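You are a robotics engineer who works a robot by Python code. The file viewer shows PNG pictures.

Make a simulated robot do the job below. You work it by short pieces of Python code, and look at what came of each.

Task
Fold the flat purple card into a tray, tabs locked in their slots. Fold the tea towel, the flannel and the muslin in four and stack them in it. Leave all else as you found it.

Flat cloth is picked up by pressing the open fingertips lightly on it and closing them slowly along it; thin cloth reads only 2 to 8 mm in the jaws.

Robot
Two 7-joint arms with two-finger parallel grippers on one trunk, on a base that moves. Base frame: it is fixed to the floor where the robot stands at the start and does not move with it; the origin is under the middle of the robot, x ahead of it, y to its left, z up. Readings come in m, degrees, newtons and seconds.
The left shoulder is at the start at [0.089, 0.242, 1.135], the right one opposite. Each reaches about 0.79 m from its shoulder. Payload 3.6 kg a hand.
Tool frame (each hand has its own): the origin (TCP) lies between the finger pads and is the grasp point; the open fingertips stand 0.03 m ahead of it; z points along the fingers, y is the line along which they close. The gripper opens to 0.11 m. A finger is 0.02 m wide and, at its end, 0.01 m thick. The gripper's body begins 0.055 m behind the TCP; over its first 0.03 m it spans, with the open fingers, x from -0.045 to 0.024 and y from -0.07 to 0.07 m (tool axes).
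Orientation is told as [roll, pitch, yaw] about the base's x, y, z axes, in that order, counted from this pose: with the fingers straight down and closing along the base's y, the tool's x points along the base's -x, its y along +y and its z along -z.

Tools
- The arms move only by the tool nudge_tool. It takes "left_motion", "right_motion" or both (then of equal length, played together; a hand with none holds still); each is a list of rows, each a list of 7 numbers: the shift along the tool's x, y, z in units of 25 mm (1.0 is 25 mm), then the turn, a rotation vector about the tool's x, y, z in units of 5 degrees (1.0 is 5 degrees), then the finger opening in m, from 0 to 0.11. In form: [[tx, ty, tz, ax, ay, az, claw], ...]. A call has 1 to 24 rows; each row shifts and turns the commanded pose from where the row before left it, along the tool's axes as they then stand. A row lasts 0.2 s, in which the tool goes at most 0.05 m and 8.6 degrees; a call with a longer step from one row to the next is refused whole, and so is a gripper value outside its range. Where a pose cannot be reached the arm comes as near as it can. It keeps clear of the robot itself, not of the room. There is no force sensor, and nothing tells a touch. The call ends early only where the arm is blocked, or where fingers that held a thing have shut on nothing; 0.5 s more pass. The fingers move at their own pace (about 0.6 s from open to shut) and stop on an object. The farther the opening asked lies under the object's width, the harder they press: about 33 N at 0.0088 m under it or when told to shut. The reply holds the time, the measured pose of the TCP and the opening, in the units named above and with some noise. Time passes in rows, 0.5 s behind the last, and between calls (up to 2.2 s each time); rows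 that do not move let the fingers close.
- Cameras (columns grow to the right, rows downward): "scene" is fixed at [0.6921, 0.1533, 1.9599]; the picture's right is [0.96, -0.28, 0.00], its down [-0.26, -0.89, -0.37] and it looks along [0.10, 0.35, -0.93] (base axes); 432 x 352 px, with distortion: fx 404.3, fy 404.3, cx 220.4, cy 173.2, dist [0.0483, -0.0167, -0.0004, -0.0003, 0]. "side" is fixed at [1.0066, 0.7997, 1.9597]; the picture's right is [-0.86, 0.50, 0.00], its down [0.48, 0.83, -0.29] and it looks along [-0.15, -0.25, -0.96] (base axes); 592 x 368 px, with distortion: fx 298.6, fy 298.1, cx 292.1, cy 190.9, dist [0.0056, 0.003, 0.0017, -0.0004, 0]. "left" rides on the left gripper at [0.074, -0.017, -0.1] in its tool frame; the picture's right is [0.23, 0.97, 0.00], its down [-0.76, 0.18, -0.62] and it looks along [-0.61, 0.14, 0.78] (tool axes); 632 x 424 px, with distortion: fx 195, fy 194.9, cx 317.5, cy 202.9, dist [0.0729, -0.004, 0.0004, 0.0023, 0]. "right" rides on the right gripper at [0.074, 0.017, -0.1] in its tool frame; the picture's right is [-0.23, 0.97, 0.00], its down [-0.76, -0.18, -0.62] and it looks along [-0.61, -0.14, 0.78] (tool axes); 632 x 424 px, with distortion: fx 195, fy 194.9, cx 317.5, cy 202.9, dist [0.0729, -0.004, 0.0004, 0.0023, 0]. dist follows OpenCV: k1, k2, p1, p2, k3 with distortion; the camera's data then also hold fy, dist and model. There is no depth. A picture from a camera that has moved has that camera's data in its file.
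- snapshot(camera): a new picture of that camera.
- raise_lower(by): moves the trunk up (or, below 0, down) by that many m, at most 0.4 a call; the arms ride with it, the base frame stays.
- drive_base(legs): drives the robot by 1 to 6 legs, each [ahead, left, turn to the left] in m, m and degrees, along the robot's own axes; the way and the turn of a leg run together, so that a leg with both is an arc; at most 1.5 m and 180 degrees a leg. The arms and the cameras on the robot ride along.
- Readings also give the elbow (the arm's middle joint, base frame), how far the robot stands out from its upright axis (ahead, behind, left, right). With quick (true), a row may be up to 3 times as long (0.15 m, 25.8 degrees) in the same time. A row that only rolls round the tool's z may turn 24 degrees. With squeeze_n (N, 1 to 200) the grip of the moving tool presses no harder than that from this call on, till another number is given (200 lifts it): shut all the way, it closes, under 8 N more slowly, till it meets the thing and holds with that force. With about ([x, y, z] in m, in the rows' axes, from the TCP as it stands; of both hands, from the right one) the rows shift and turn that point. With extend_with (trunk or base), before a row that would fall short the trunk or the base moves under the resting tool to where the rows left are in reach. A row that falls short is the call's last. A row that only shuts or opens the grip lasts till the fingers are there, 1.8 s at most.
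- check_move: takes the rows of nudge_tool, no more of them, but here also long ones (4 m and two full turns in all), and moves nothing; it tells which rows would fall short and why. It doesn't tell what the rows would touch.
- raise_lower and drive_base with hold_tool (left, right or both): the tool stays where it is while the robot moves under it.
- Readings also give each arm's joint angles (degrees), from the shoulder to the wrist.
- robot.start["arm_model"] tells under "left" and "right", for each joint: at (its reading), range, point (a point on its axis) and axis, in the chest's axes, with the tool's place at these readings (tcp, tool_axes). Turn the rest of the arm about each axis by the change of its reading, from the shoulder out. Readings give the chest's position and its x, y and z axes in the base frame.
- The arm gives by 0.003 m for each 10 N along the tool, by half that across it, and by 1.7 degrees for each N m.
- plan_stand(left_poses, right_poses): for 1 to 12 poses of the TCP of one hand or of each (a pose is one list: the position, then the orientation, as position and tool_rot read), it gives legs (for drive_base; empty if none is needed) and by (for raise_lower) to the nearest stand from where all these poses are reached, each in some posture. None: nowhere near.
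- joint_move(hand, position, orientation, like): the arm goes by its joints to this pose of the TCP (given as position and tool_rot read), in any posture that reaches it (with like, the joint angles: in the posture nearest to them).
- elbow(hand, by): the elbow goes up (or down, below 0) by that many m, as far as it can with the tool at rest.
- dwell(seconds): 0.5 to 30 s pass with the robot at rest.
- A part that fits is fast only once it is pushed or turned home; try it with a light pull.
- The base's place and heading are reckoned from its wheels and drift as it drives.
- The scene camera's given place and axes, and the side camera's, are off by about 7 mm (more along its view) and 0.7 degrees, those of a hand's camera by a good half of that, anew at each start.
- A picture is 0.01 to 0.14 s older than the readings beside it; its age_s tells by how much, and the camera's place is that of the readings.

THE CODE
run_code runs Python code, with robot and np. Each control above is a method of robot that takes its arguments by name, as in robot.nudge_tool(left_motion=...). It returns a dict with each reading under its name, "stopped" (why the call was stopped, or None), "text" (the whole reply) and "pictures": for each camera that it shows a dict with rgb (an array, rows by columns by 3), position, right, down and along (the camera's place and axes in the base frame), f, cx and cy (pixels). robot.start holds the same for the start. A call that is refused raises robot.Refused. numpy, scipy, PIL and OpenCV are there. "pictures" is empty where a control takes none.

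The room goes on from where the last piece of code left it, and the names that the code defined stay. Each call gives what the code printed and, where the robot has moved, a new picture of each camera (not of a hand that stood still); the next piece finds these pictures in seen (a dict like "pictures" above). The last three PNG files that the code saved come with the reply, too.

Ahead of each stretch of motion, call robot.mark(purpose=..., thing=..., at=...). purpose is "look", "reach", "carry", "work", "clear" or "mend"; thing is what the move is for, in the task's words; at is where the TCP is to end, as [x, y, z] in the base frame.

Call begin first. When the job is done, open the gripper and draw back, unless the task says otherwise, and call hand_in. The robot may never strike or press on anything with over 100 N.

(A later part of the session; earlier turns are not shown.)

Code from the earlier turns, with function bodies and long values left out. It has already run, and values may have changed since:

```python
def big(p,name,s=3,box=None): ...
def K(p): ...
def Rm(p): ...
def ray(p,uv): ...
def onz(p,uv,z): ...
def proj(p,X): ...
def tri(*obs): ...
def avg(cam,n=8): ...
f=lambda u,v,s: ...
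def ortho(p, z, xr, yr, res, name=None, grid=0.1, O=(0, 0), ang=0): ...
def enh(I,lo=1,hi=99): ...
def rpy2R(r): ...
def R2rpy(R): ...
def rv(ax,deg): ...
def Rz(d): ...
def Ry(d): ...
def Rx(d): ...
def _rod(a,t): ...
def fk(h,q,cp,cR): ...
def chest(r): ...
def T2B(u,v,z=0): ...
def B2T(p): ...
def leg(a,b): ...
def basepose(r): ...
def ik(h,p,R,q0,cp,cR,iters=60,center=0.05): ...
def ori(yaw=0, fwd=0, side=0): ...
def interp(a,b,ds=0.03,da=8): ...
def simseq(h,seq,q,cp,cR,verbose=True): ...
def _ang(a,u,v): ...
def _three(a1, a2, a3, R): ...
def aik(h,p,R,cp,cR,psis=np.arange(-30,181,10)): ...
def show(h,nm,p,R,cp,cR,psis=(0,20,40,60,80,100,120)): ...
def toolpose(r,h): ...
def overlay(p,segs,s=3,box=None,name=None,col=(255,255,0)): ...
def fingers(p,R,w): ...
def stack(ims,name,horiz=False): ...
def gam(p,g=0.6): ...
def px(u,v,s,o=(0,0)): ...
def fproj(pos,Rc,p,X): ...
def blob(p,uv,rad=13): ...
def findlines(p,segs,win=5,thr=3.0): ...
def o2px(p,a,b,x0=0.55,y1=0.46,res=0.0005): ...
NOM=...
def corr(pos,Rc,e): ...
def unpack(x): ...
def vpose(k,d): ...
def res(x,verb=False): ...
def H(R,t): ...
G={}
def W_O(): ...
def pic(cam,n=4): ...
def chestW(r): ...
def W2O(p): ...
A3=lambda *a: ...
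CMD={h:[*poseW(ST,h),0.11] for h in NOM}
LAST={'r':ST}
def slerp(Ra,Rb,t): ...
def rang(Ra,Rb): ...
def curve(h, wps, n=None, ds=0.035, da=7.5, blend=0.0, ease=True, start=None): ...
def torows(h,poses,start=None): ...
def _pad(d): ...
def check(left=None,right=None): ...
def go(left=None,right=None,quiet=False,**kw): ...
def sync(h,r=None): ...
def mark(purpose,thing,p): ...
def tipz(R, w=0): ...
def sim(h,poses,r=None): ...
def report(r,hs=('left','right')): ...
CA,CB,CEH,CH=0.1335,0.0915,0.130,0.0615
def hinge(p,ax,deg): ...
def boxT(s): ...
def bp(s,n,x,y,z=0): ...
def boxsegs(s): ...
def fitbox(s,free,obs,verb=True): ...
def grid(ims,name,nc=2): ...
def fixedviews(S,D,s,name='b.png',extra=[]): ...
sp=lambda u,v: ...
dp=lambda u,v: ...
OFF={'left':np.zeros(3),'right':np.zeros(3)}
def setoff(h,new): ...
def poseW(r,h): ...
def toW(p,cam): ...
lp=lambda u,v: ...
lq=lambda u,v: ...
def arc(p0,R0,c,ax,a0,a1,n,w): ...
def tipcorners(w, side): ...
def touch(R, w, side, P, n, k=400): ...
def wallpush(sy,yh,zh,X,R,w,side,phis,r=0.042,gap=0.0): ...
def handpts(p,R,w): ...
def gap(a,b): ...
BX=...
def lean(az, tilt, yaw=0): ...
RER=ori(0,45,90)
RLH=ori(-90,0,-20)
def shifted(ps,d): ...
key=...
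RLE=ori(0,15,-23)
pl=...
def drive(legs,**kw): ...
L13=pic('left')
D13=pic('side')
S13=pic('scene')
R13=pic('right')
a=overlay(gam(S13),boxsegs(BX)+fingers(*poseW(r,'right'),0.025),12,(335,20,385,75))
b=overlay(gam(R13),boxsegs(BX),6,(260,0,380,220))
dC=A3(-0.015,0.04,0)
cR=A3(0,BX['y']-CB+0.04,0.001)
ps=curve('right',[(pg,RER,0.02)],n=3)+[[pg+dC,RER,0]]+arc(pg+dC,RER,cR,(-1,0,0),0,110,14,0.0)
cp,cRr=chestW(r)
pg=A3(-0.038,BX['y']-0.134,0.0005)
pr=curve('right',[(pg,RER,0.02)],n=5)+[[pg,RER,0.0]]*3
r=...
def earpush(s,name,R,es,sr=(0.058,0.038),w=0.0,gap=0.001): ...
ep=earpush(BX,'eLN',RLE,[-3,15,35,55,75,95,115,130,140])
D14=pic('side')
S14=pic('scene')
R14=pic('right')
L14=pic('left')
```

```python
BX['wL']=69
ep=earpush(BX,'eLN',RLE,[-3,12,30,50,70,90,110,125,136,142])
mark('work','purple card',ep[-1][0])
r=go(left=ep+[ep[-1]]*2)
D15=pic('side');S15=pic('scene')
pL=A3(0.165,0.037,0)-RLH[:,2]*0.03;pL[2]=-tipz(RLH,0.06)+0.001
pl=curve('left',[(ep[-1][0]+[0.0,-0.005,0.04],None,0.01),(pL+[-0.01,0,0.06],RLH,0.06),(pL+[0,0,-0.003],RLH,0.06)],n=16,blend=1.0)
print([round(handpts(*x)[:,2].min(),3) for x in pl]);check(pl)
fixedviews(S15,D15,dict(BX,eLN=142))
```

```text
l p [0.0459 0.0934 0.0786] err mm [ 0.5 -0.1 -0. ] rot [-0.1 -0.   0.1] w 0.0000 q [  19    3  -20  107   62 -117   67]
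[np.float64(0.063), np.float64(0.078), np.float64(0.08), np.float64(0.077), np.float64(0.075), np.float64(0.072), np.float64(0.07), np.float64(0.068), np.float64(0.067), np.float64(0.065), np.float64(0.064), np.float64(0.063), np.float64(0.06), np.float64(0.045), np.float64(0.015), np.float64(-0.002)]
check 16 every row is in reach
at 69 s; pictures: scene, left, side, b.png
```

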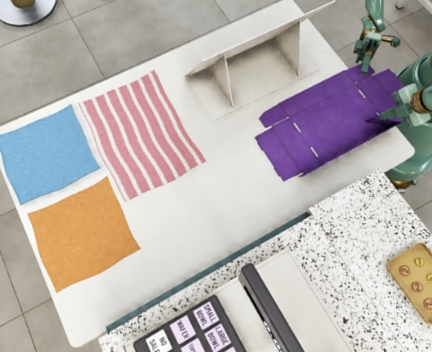

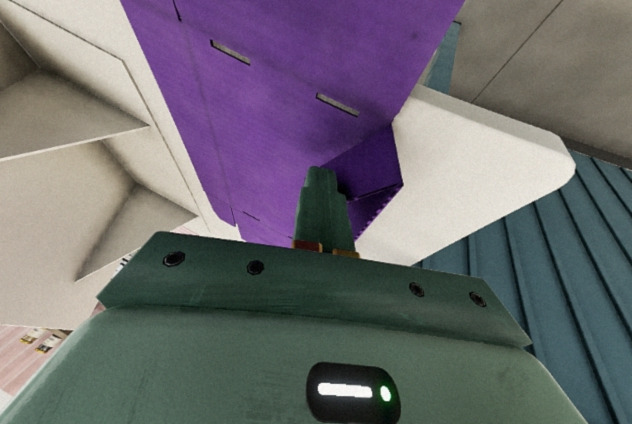

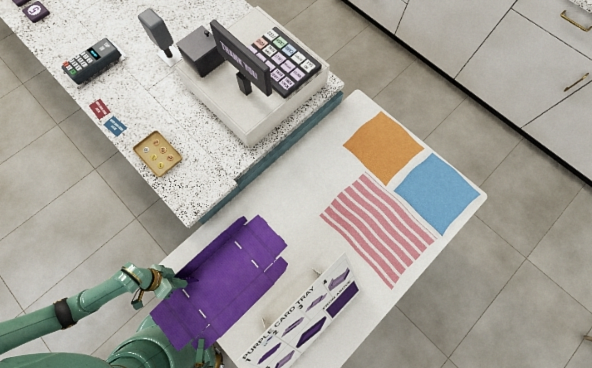

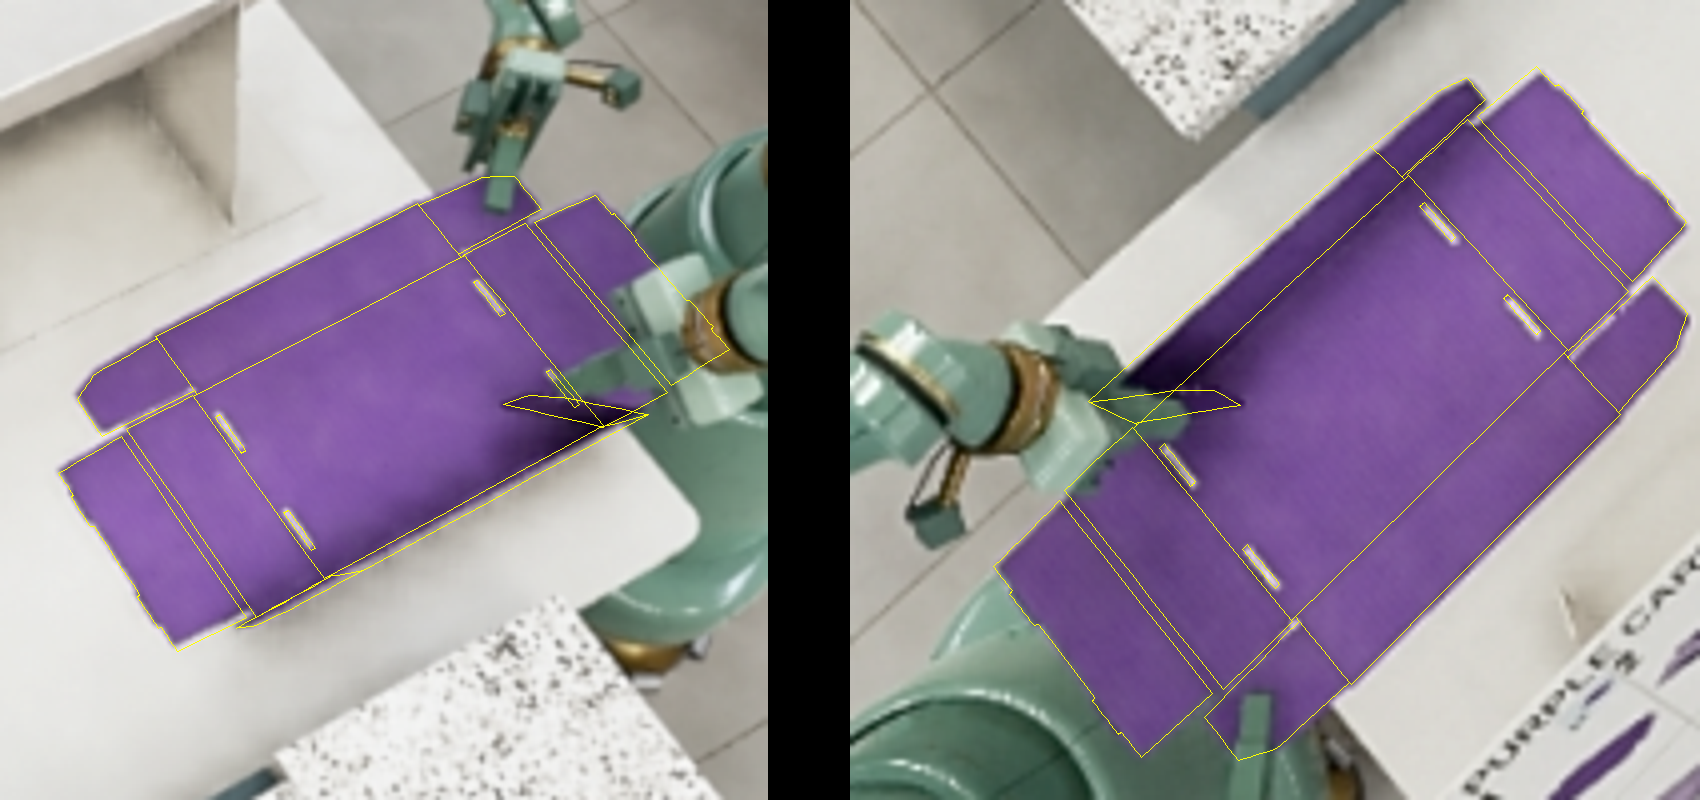

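```python
pl=curve('left',[(ep[-1][0]+[0.0,-0.005,0.04],None,0.01),(pL+[-0.015,0,0.06],RLH,0.06),(pL+[0,0,0.012],RLH,0.06)],n=16,blend=1.0)
pl+=curve('left',[(pL+[0,0,-0.003],RLH,0.06)],n=3,start=pl[-1])
mark('reach','purple card',pL)
r=go(left=pl)
D16=pic('side');S16=pic('scene');L16=pic('left');R16=pic('right')
BX['eLN']=62
fixedviews(S16,D16,BX,extra=fingers(*poseW(r,'left'),0.06))
stack([overlay(gam(L16),boxsegs(BX),2,(0,0,632,300)),overlay(gam(R16),boxsegs(BX),3,(132,0,532,270))],'a.png')
```

```text
l p [0.166  0.0469 0.035 ] err mm [ 1.  -0.4  5.6] rot [-0.1  0.2  0.1] w 0.0603 q [ 55  -5 -32  42  68 -97 -40]
at 73 s; pictures: scene, left, side, b.png, a.png
```

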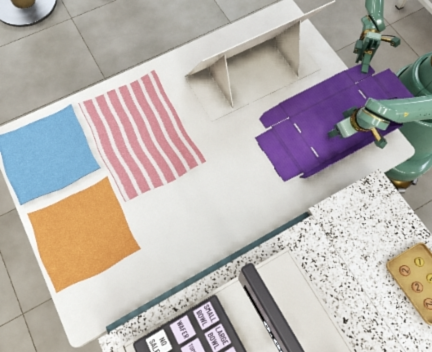

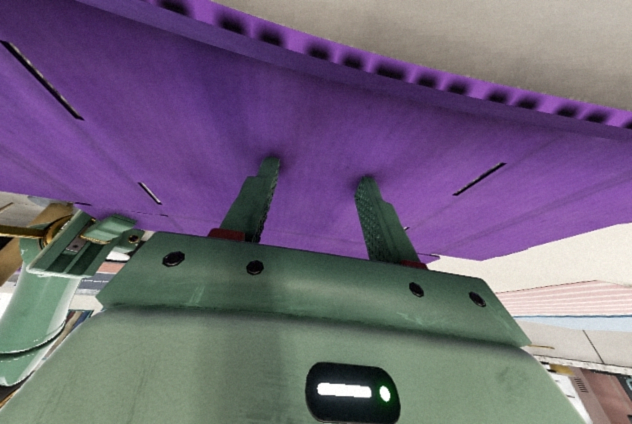

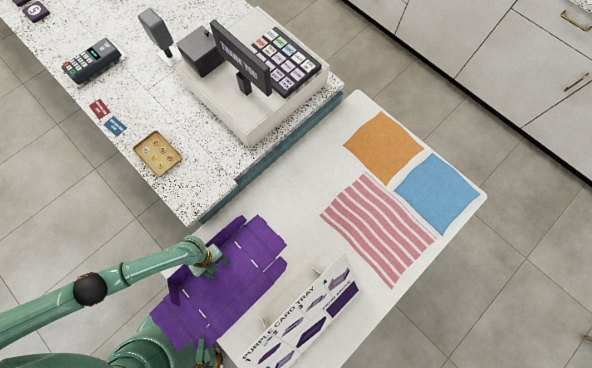

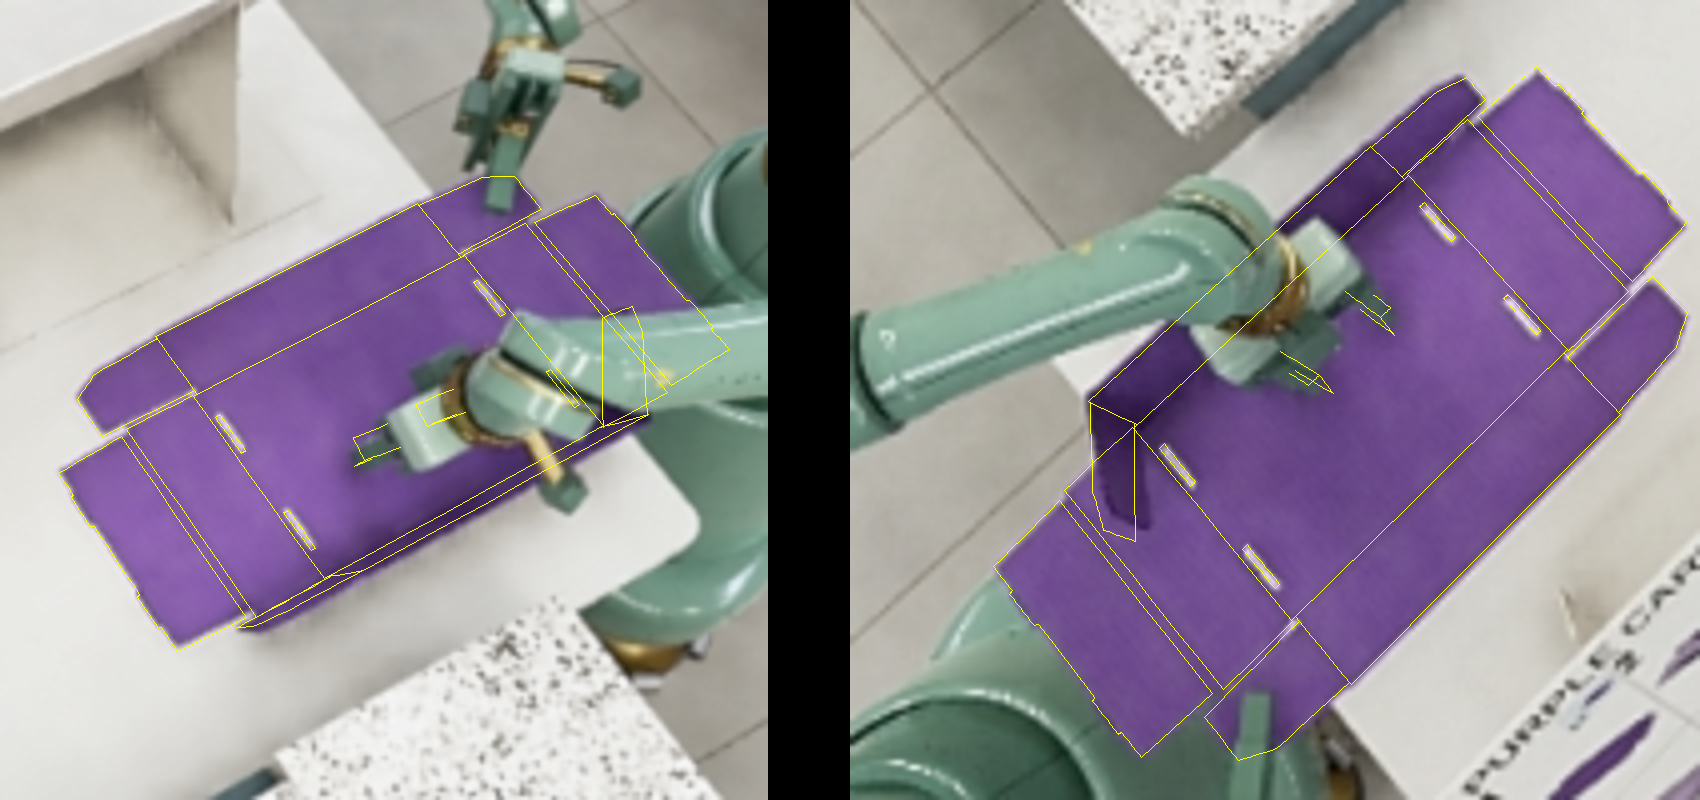

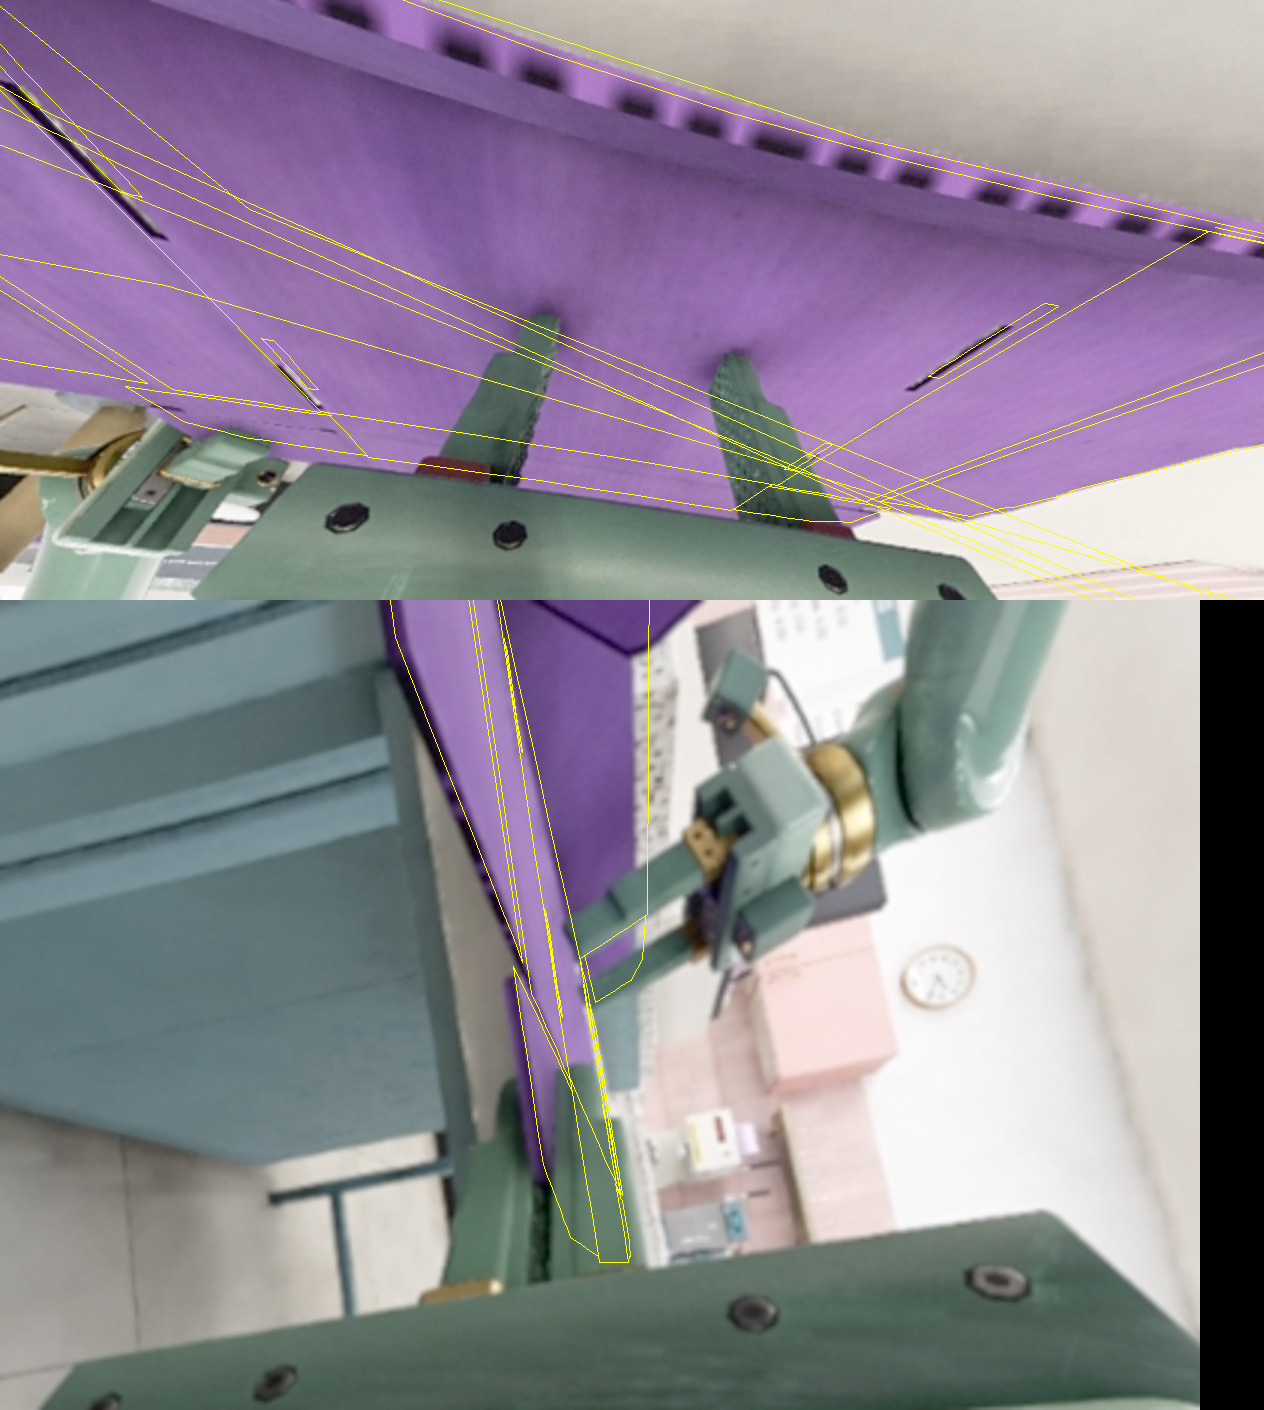

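```python
BX['eLN']=70;BX['wL']=65
pg2=CMD['right'][0].copy();yhR=BX['y']-CB;cR=A3(0,yhR,0.001)
RPR=ori(0,30,38);wP=0.024
pr=arc(pg2,RER,cR,(-1,0,0),0,92,13,0.0)
print(RPR[:,1])
wr=wallpush(-1,yhR,0.001,0.11,RPR,wP,-1,[38,52,66,80,94,108,122,135,146,155,161,164],r=0.05)
mid=wallpush(-1,yhR,0.001,-0.01,ori(0,40,36),wP,-1,[42],r=0.04)[0]
pr2=curve('right',[mid,wr[0]],n=10,blend=1,start=[pr[-1][0],pr[-1][1],wP])
print([round(gap(x,CMD['left']),3) for x in pr+pr2+wr]);print([round(handpts(*x)[:,2].min(),3) for x in pr2+wr])
check(None,pr+pr2+wr)
```

```text
[0.     0.788  0.6157]
[np.float64(0.196), np.float64(0.195), np.float64(0.194), np.float64(0.193), np.float64(0.191), np.float64(0.189), np.float64(0.188), np.float64(0.186), np.float64(0.184), np.float64(0.181), np.float64(0.179), np.float64(0.177), np.float64(0.176), np.float64(0.169), np.float64(0.169), np.float64(0.169), np.float64(0.169), np.float64(0.168), np.float64(0.161), np.float64(0.147), np.float64(0.133), np.float64(0.121), np.float64(0.118), np.float64(0.118), np.float64(0.114), np.float64(0.108), np.float64(0.097), np.float64(0.085), np.float64(0.075), np.float64(0.065), np.float64(0.053), np.float64(0.044), np.float64(0.037), np.float64(0.033), np.float64(0.032)]
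[np.float64(0.015), np.float64(0.014), np.float64(0.013), np.float64(0.013), np.float64(0.013), np.float64(0.014), np.float64(0.015), np.float64(0.017), np.float64(0.019), np.float64(0.019), np.float64(0.019), np.float64(0.03), np.float64(0.038), np.float64(0.043), np.float64(0.045), np.float64(0.044), np.float64(0.04), np.float64(0.034), np.float64(0.027), np.float64(0.022), np.float64(0.017), np.float64(0.015)]
check 35 every row is in reach
at 73 s; pictures: scene, side
```

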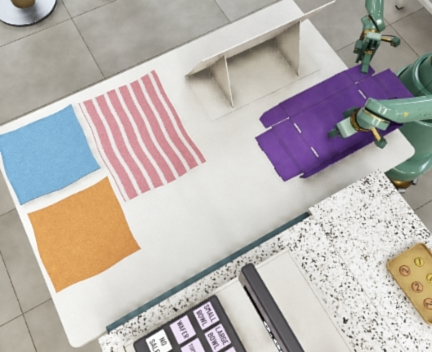

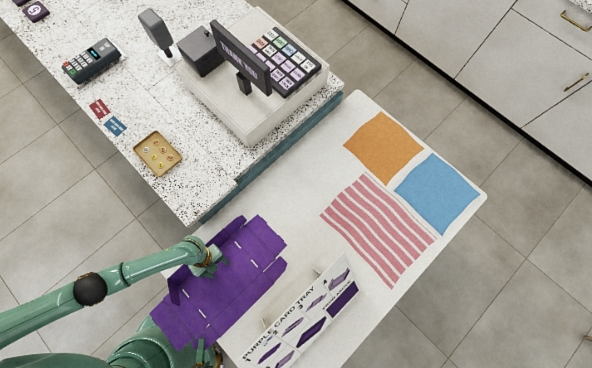

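```python
pr2=curve('right',[mid,wr[0]],n=10,blend=1,start=[pr[-1][0],pr[-1][1],0.014])
mark('work','purple card',wr[0][0])
r=go(right=pr+pr2)
D17=pic('side');S17=pic('scene');R17=pic('right')
BX['wR']=45
fixedviews(S17,D17,BX,extra=fingers(*poseW(r,'right'),wP))
overlay(gam(R17),boxsegs(BX),2,(0,0,632,300),'a.png')
```

```text
r p [ 0.0912 -0.1156  0.0573] err mm [-0.3 -0.1  0.6] rot [-0.1 -0.3 -0.2] w 0.0240 q [  88   41 -131  104  164   26  -31]
at 79 s; pictures: scene, right, side, b.png, a.png
```

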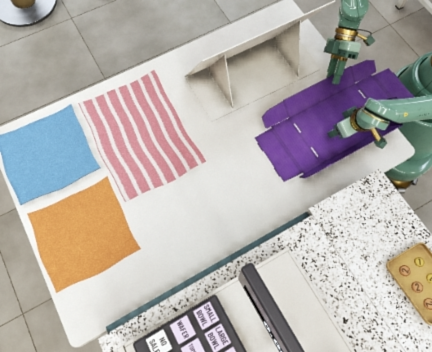

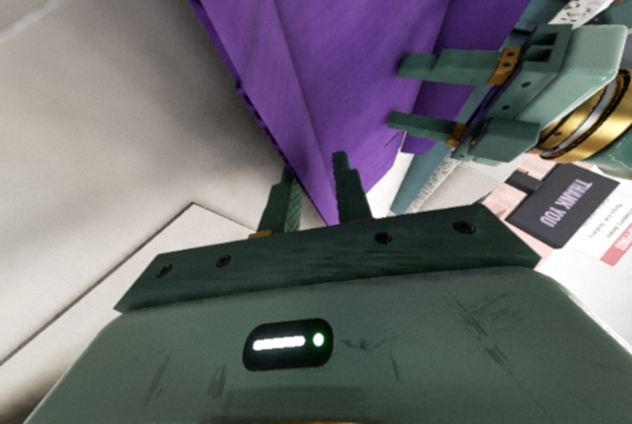

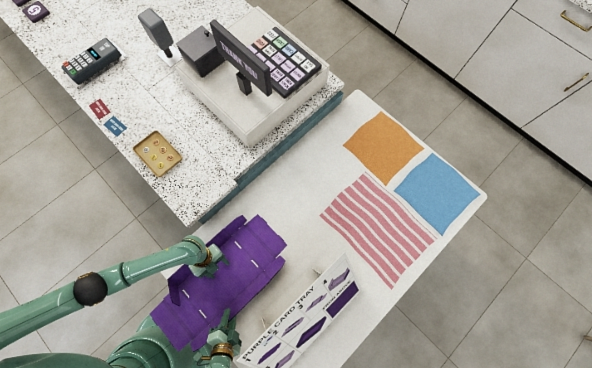

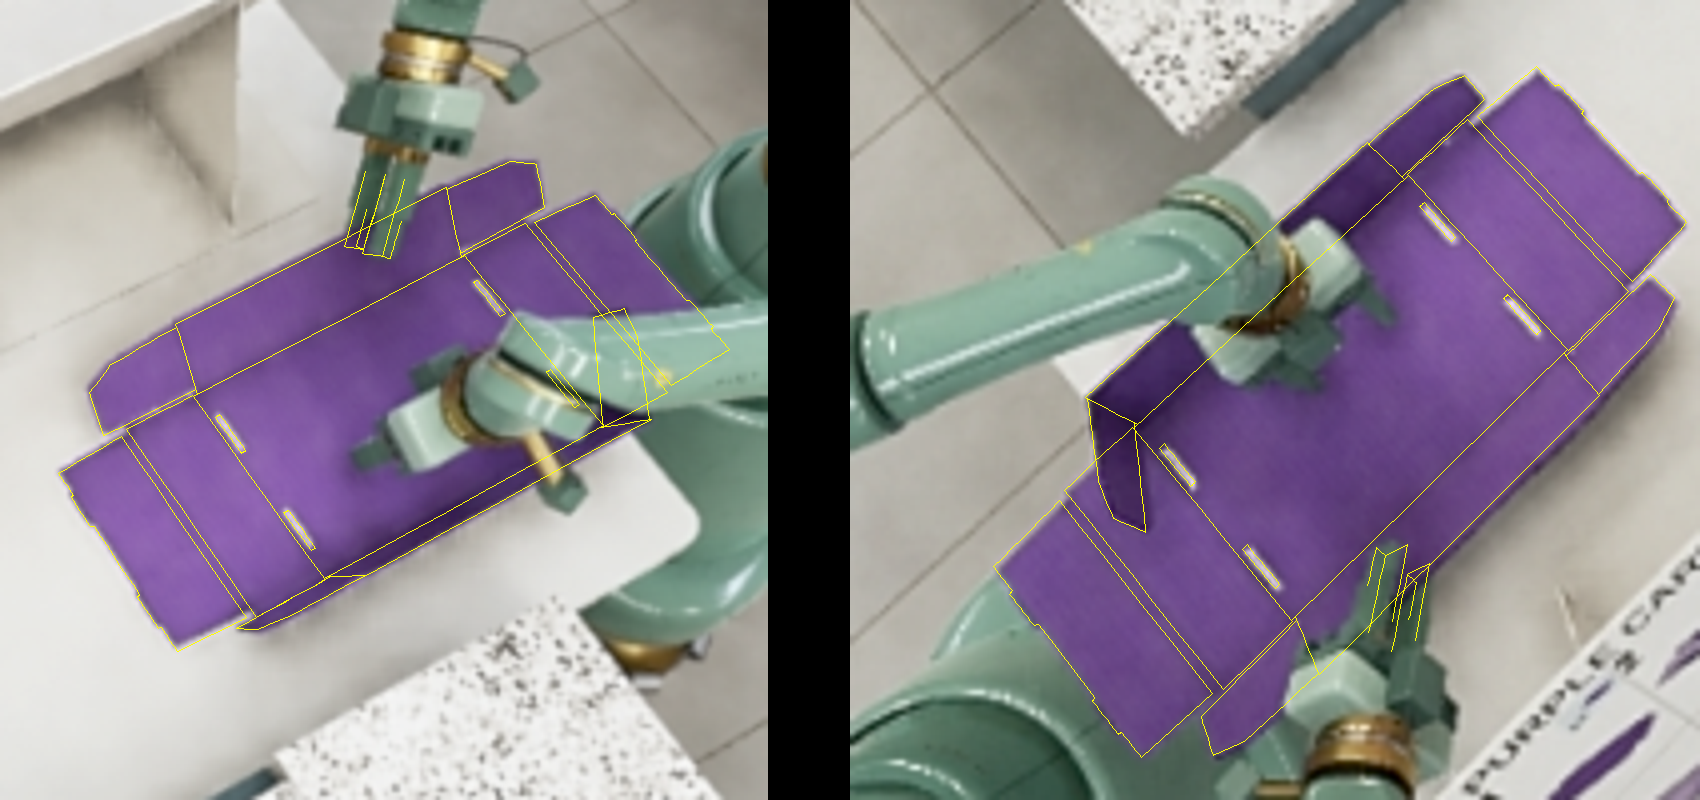

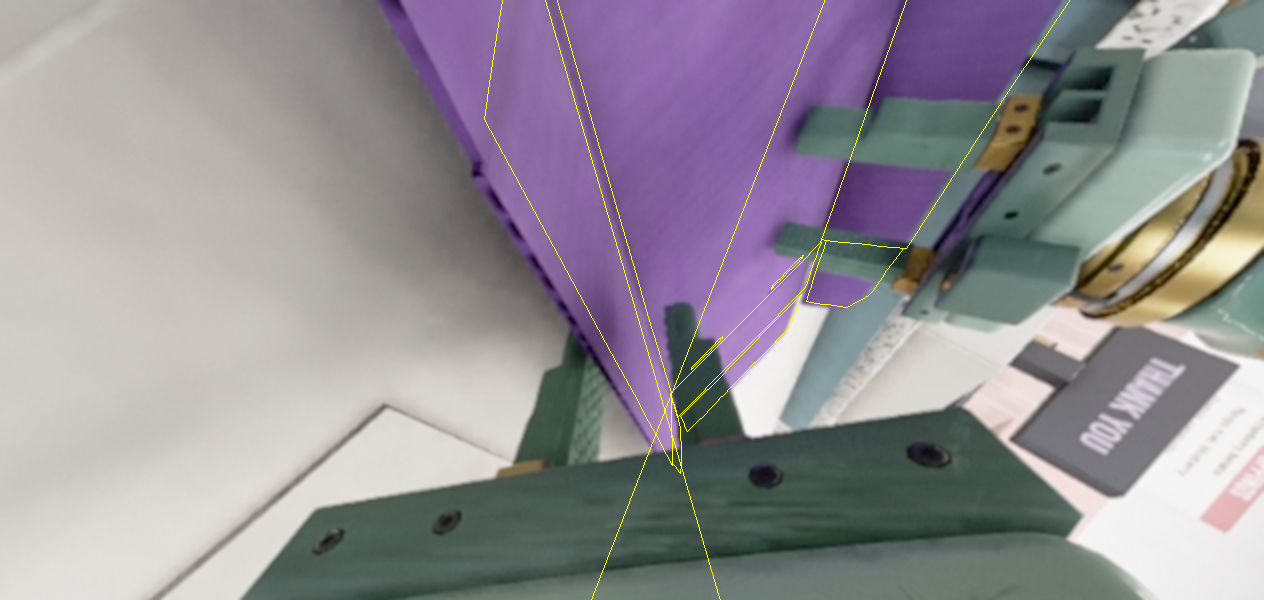

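```python
back=wallpush(-1,yhR,0.001,0.11,RPR,wP,-1,[150,130,108,86,68],r=0.05)
pr=wr[1:]+[wr[-1]]*3+back
check(None,pr)
BX['wR']=70
RRE=ori(0,15,21)
er=earpush(BX,'eRN',RRE,[-8,12,30,50,70,90,110,125,136,142])
tr=curve('right',[(back[-1][0]+[-0.03,-0.028,0.012],None,0.015),(er[0][0]+[0.0,-0.008,0.01],RRE,0.0),er[0]],n=9,blend=1,start=back[-1])
check(None,pr+tr+er);print([round(gap(x,CMD['left']),3) for x in tr+er])
cp,cRr=chestW(LAST['r'])
for nm,x in(('now',CMD['right']),('over',wr[-1]),('ear0',er[0]),('ear1',er[-1])):show('right',nm,x[0],x[1],cp,cRr)
```

```text
check 19 every row is in reach
check 38 right hand would fall short: row 15, 16, 17, 20, 22 (row 15: joint 3, 5 at its end (1 is at the shoulder); short by 0.019 m and 4.0 degrees; another posture of the arm reaches the last pose; with extend_with the robot looks for a place from which the rows are in reach)
[np.float64(0.115), np.float64(0.131), np.float64(0.143), np.float64(0.152), np.float64(0.162), np.float64(0.174), np.float64(0.187), np.float64(0.198), np.float64(0.194), np.float64(0.194), np.float64(0.188), np.float64(0.177), np.float64(0.159), np.float64(0.138), np.float64(0.115), np.float64(0.1), np.float64(0.093), np.float64(0.091), np.float64(0.092)]
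now
     0:102 57 -86 38 | 20:102 59 -74 48 | 40:102 59 -61 58 | 60:102 56 -48 70 | 80:102 47 -35 87 | 100:102 28 -25 116 | 120:102 -2 -23 161
     40:102 -153 61 -154 | 60:102 -149 48 -134 | 80:102 -150 35 -110
over
     0:96 44 -76 45 | 20:96 47 -68 58 | 40:96 47 -58 71 | 60:96 44 -49 86 | 80:96 38 -39 105 | 100:96 25 -32 131 | 120:96 7 -30 164
     60:96 -160 49 -118 | 80:96 -162 39 -94
ear0
     0:125 56 -119 59 | 20:125 60 -110 71 | 40:125 61 -97 82 | 60:125 60 -84 92 | 80:125 57 -70 103 | 100:125 50 -57 117 | 120:125 38 -46 136
     0:125 155 119 158 | 80:125 -162 70 -115 | 100:125 -160 57 -93
ear1
     0:107 53 -119 65 | 20:107 61 -111 77 | 40:107 66 -100 85 | 60:107 68 -86 93 | 80:107 69 -70 100 | 100:107 68 -54 107 | 120:107 63 -39 118
     0:107 151 119 164 | 60:107 -161 86 -136 | 80:107 -149 70 -119 | 100:107 -140 54 -101 | 120:107 -137 39 -81
at 79 s; pictures: scene, side
```

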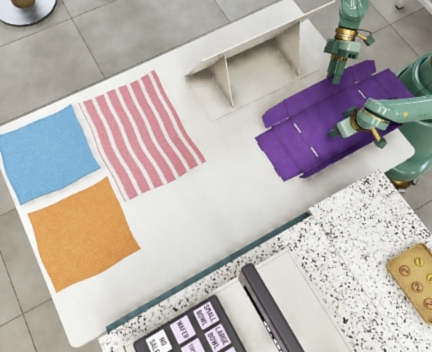

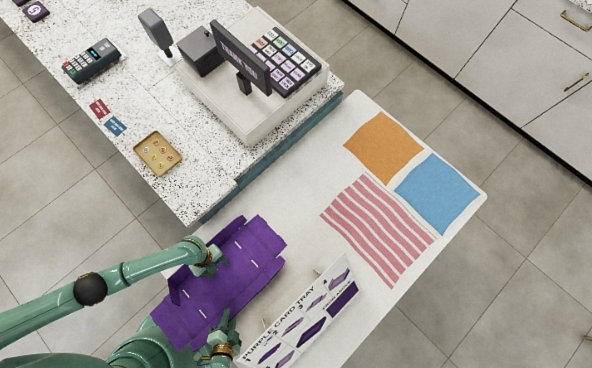

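```python
out=curve('right',[(back[-1][0]+[-0.04,-0.025,0.02],None,0.015)],n=2,start=back[-1],ease=False)
mark('work','purple card',wr[-1][0])
r=go(right=pr+out)
D18=pic('side');S18=pic('scene');R18=pic('right')
fixedviews(S18,D18,BX)
overlay(gam(R18),boxsegs(BX),2,(0,0,632,300),'a.png')
def jsim(h,qb,n=12):
    r=LAST['r'];qa=np.array(r[h+'_joint angles']);cp,cRr=chestW(r)
    return [[fk(h,qa+(qb-qa)*t,cp,cRr)[0]+OFF[h],fk(h,qa+(qb-qa)*t,cp,cRr)[1],0.02] for t in np.linspace(0,1,n)]
def jsol(h,p,R,psi,sg=-1):
    cp,cRr=chestW(LAST['r']);o=[t for t in aik(h,p-OFF[h],R,cp,cRr,[psi]) if t[2]>0 and t[1][5]*sg>0];return o[0][1]
pe=er[0][0]+[-0.005,-0.02,0.025]
for psi in(50,70,90):
    qb=jsol('right',pe,RRE,psi);print(psi,qb.round())
    for p,R,w in jsim('right',qb,7):print('   ',p.round(3),R[:,2].round(2),handpts(p,R,w)[:,2].min().round(3))
```

```text
r p [ 0.0587 -0.1218  0.0967] err mm [-0.3  1.3  0.2] rot [-0.   0.  -0.1] w 0.0150 q [ 101   41 -144  116  156   32  -21]
50 [ 12.  41. -37. 131.  65. -95.  87.]
    [ 0.058 -0.121  0.098] [ 0.5   0.53 -0.68] 0.061
    [-0.034 -0.008  0.126] [ 0.14  0.85 -0.5 ] 0.093
    [-0.111  0.039  0.161] [-0.16  0.92 -0.35] 0.124
    [-0.149  0.044  0.172] [-0.31  0.88 -0.35] 0.135
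    [-0.142  0.025  0.153] [-0.26  0.82 -0.51] 0.12
    [-0.099 -0.028  0.116] [-0.02  0.68 -0.73] 0.079
    [-0.05  -0.133  0.082] [ 0.26  0.35 -0.9 ] 0.046
70 [ 32.  53. -61. 131.  62. -80.  97.]
    [ 0.058 -0.121  0.098] [ 0.5   0.53 -0.68] 0.061
    [-0.018 -0.035  0.119] [ 0.21  0.82 -0.54] 0.085
    [-0.085  0.002  0.141] [-0.06  0.9  -0.44] 0.11
    [-0.125  0.003  0.143] [-0.22  0.86 -0.46] 0.112
    [-0.13  -0.018  0.123] [-0.21  0.77 -0.61] 0.09
    [-0.101 -0.061  0.096] [-0.03  0.61 -0.79] 0.06
    [-0.05  -0.133  0.082] [ 0.26  0.35 -0.9 ] 0.046
90 [ 62.  57. -96. 131.  56. -66. 108.]
    [ 0.058 -0.121  0.098] [ 0.5   0.53 -0.68] 0.061
    [-0.003 -0.061  0.114] [ 0.26  0.77 -0.58] 0.08
    [-0.063 -0.036  0.125] [ 0.01  0.84 -0.54] 0.092
    [-0.105 -0.039  0.12 ] [-0.15  0.8  -0.58] 0.087
    [-0.117 -0.06   0.103] [-0.17  0.68 -0.71] 0.067
    [-0.097 -0.092  0.084] [-0.02  0.53 -0.85] 0.048
    [-0.05  -0.133  0.082] [ 0.26  0.35 -0.9 ] 0.046
at 84 s; pictures: scene, right, side, b.png, a.png
```

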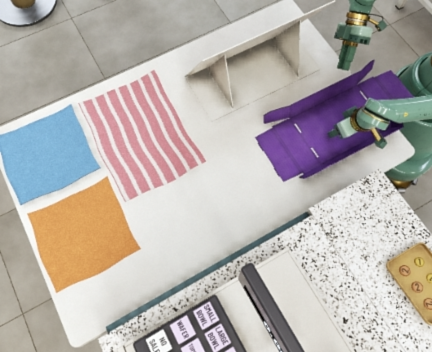

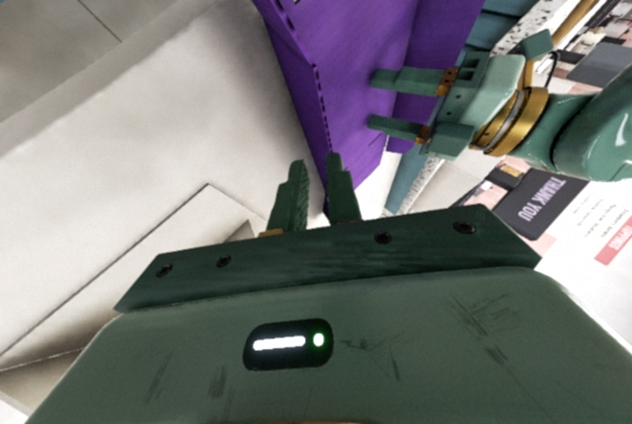

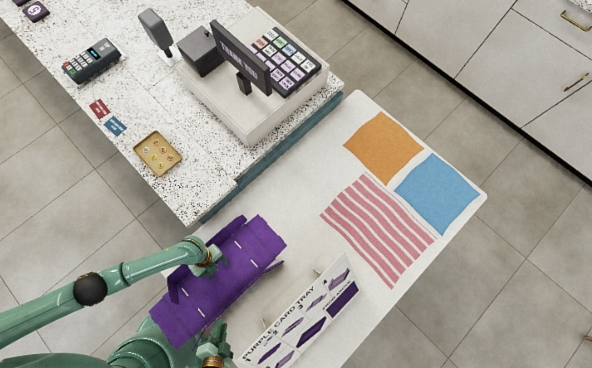

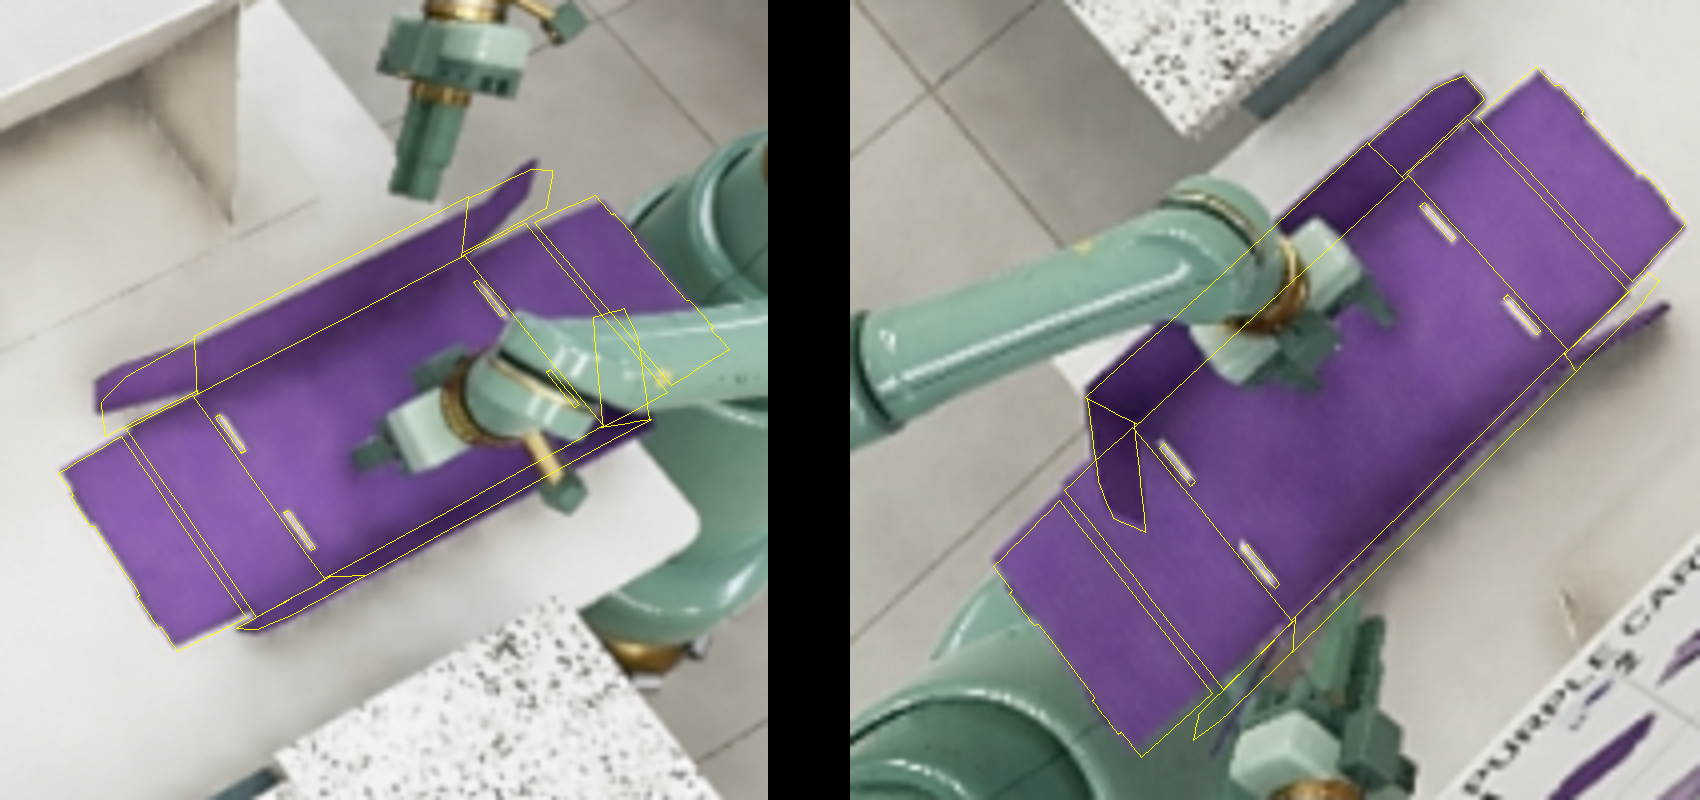

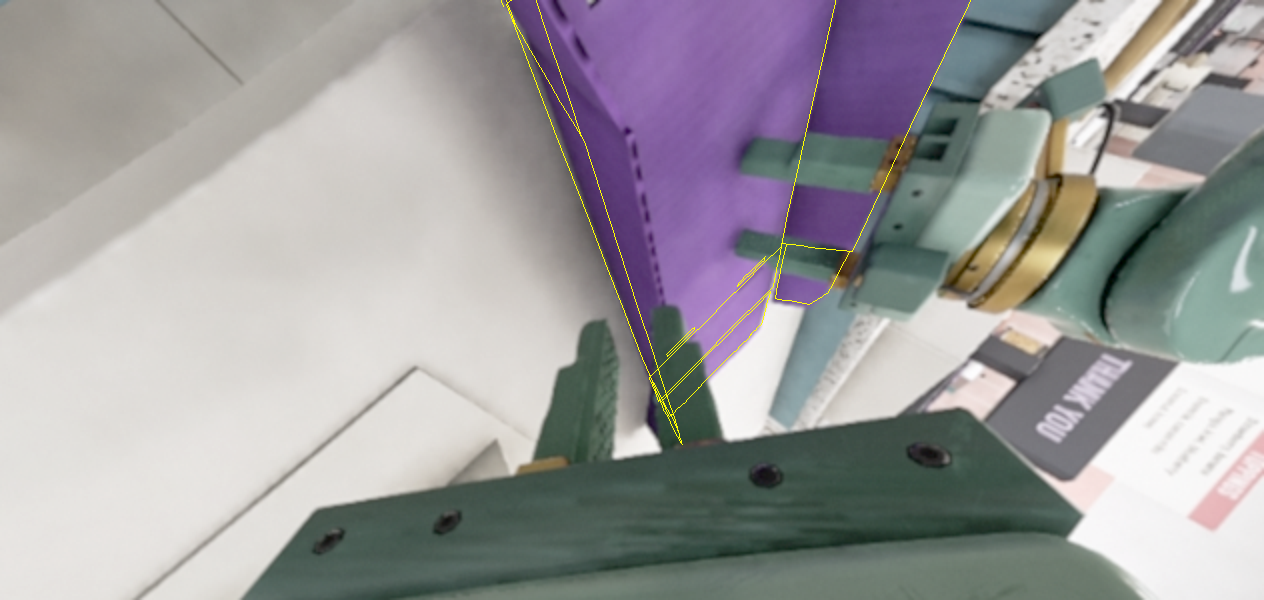

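```python
BX=fitbox(dict(BX,wR=80,eRN=-20,eRF=-20),['x','y','yaw','wR','eRN','eRF'],[(S18,('base',.1265,-.0485),sp(231,434)),(S18,('base',.1265,.0485),sp(300,530)),(S18,('base',-.1265,-.0485),sp(491,298)),(D18,('base',.1265,.0485),dp(1437,222)),(D18,('base',.1265,-.0485),dp(1522,314)),(D18,('base',-.1265,.0485),dp(1176,463)),(D18,('base',-.1265,-.0485),dp(1258,564)),
 (S18,('eRF',.2165,-.097),sp(97,414)),(S18,('eRF',.2165,-.135),sp(95,382)),(S18,('eRN',-.2165,-.135),sp(537,158)),(S18,('wR',.13,-.153),sp(196,340)),(D18,('eRF',.2165,-.135),dp(1668,305)),(R18,('wR',-.13,-.153),px(629,130,2))])
RRE=ori(0,15,12)
er=earpush(BX,'eRN',RRE,[-30,-10,12,32,52,72,92,110,125,136,143])
pe=er[0][0]+[-0.005,-0.015,0.045]
qb=jsol('right',pe,RRE,90);print(qb.round())
for p,R,w in jsim('right',qb,9):print('   ',p.round(3),R[:,2].round(2),handpts(p,R,w)[:,2].min().round(3),round(gap([p,R,w],CMD['left']),3))
def jmove(h,p,R,like):
    M=np.linalg.inv(W_O());r=robot.joint_move(hand=h,position=W2O(p-OFF[h]),orientation=[float(x) for x in R2rpy(M[:3,:3]@R)],like=[float(x) for x in like]);LAST['r']=r
    CMD[h][0],CMD[h][1]=A3(p),R;report(r);return r
```

```text
{'x': 0.1495, 'y': 0.022, 'yaw': 0.4485, 'wR': 81.4098, 'eRN': -15.355, 'eRF': -18.9584} res [-0.6  0.6 -0.4  0.7 -1.1  0.3  0.4 -0.6  0.4 -0.6  0.8  0.   1.2  0.1
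 -1.8 -0.1 -1.1  0.7 -0.5  0.8  1.3  2.2  1.3 -0.8 -1.3 -1.2]
[ 70.  53. -97. 132.  68. -81. 114.]
    [ 0.058 -0.121  0.098] [ 0.5   0.53 -0.68] 0.061 0.138
    [ 0.011 -0.069  0.113] [ 0.3   0.73 -0.61] 0.078 0.114
    [-0.038 -0.041  0.127] [ 0.08  0.82 -0.57] 0.094 0.146
    [-0.082 -0.033  0.133] [-0.11  0.81 -0.57] 0.1 0.19
    [-0.111 -0.04   0.128] [-0.24  0.74 -0.63] 0.094 0.211
    [-0.121 -0.058  0.117] [-0.26  0.62 -0.74] 0.081 0.221
    [-0.109 -0.082  0.104] [-0.17  0.49 -0.86] 0.068 0.223
    [-0.078 -0.108  0.098] [ 0.01  0.35 -0.94] 0.063 0.216
    [-0.034 -0.138  0.107] [ 0.26  0.2  -0.94] 0.072 0.201
at 84 s; pictures: none, as the robot has not moved
```

```python
BX.update(x=0.147,y=0.0222,yaw=0.3)
er=earpush(BX,'eRN',RRE,[-28,-8,14,35,56,76,95,112,126,137,144])
mark('reach','purple card',er[0][0])
r=jmove('right',pe,RRE,qb)
pr=curve('right',[(er[0][0]+[0,-0.004,0.01],RRE,0.0),er[0]],n=3)+er[1:]+[er[-1]]*2
check(None,pr)
mark('work','purple card',er[-1][0])
r=go(right=pr)
D19=pic('side');S19=pic('scene');R19=pic('right')
fixedviews(S19,D19,dict(BX,eRN=144))
overlay(gam(R19),boxsegs(dict(BX,eRN=144)),2,(0,0,632,300),'a.png')
```

```text
l p [0.1661 0.0472 0.035 ] err mm [ 1.1 -0.1  5.6] rot [-0.   0.3  0. ] w 0.0600 q [ 55  -5 -31  42  68 -97 -40]
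 r p [-0.0351 -0.1377  0.1067] err mm [-0.9  0.6 -0.2] rot [-0.  -0.1 -0. ] w 0.0150 q [ 68  53 -95 132  68 -82 113]
check 15 every row is in reach
 r p [ 0.0467 -0.0355  0.0726] err mm [-0.4  0.7  0.1] rot [-0.  -0.2 -0. ] w 0.0000 q [ 68  29 -91 105  71 -81 109]
at 91 s; pictures: scene, right, side, b.png, a.png
```

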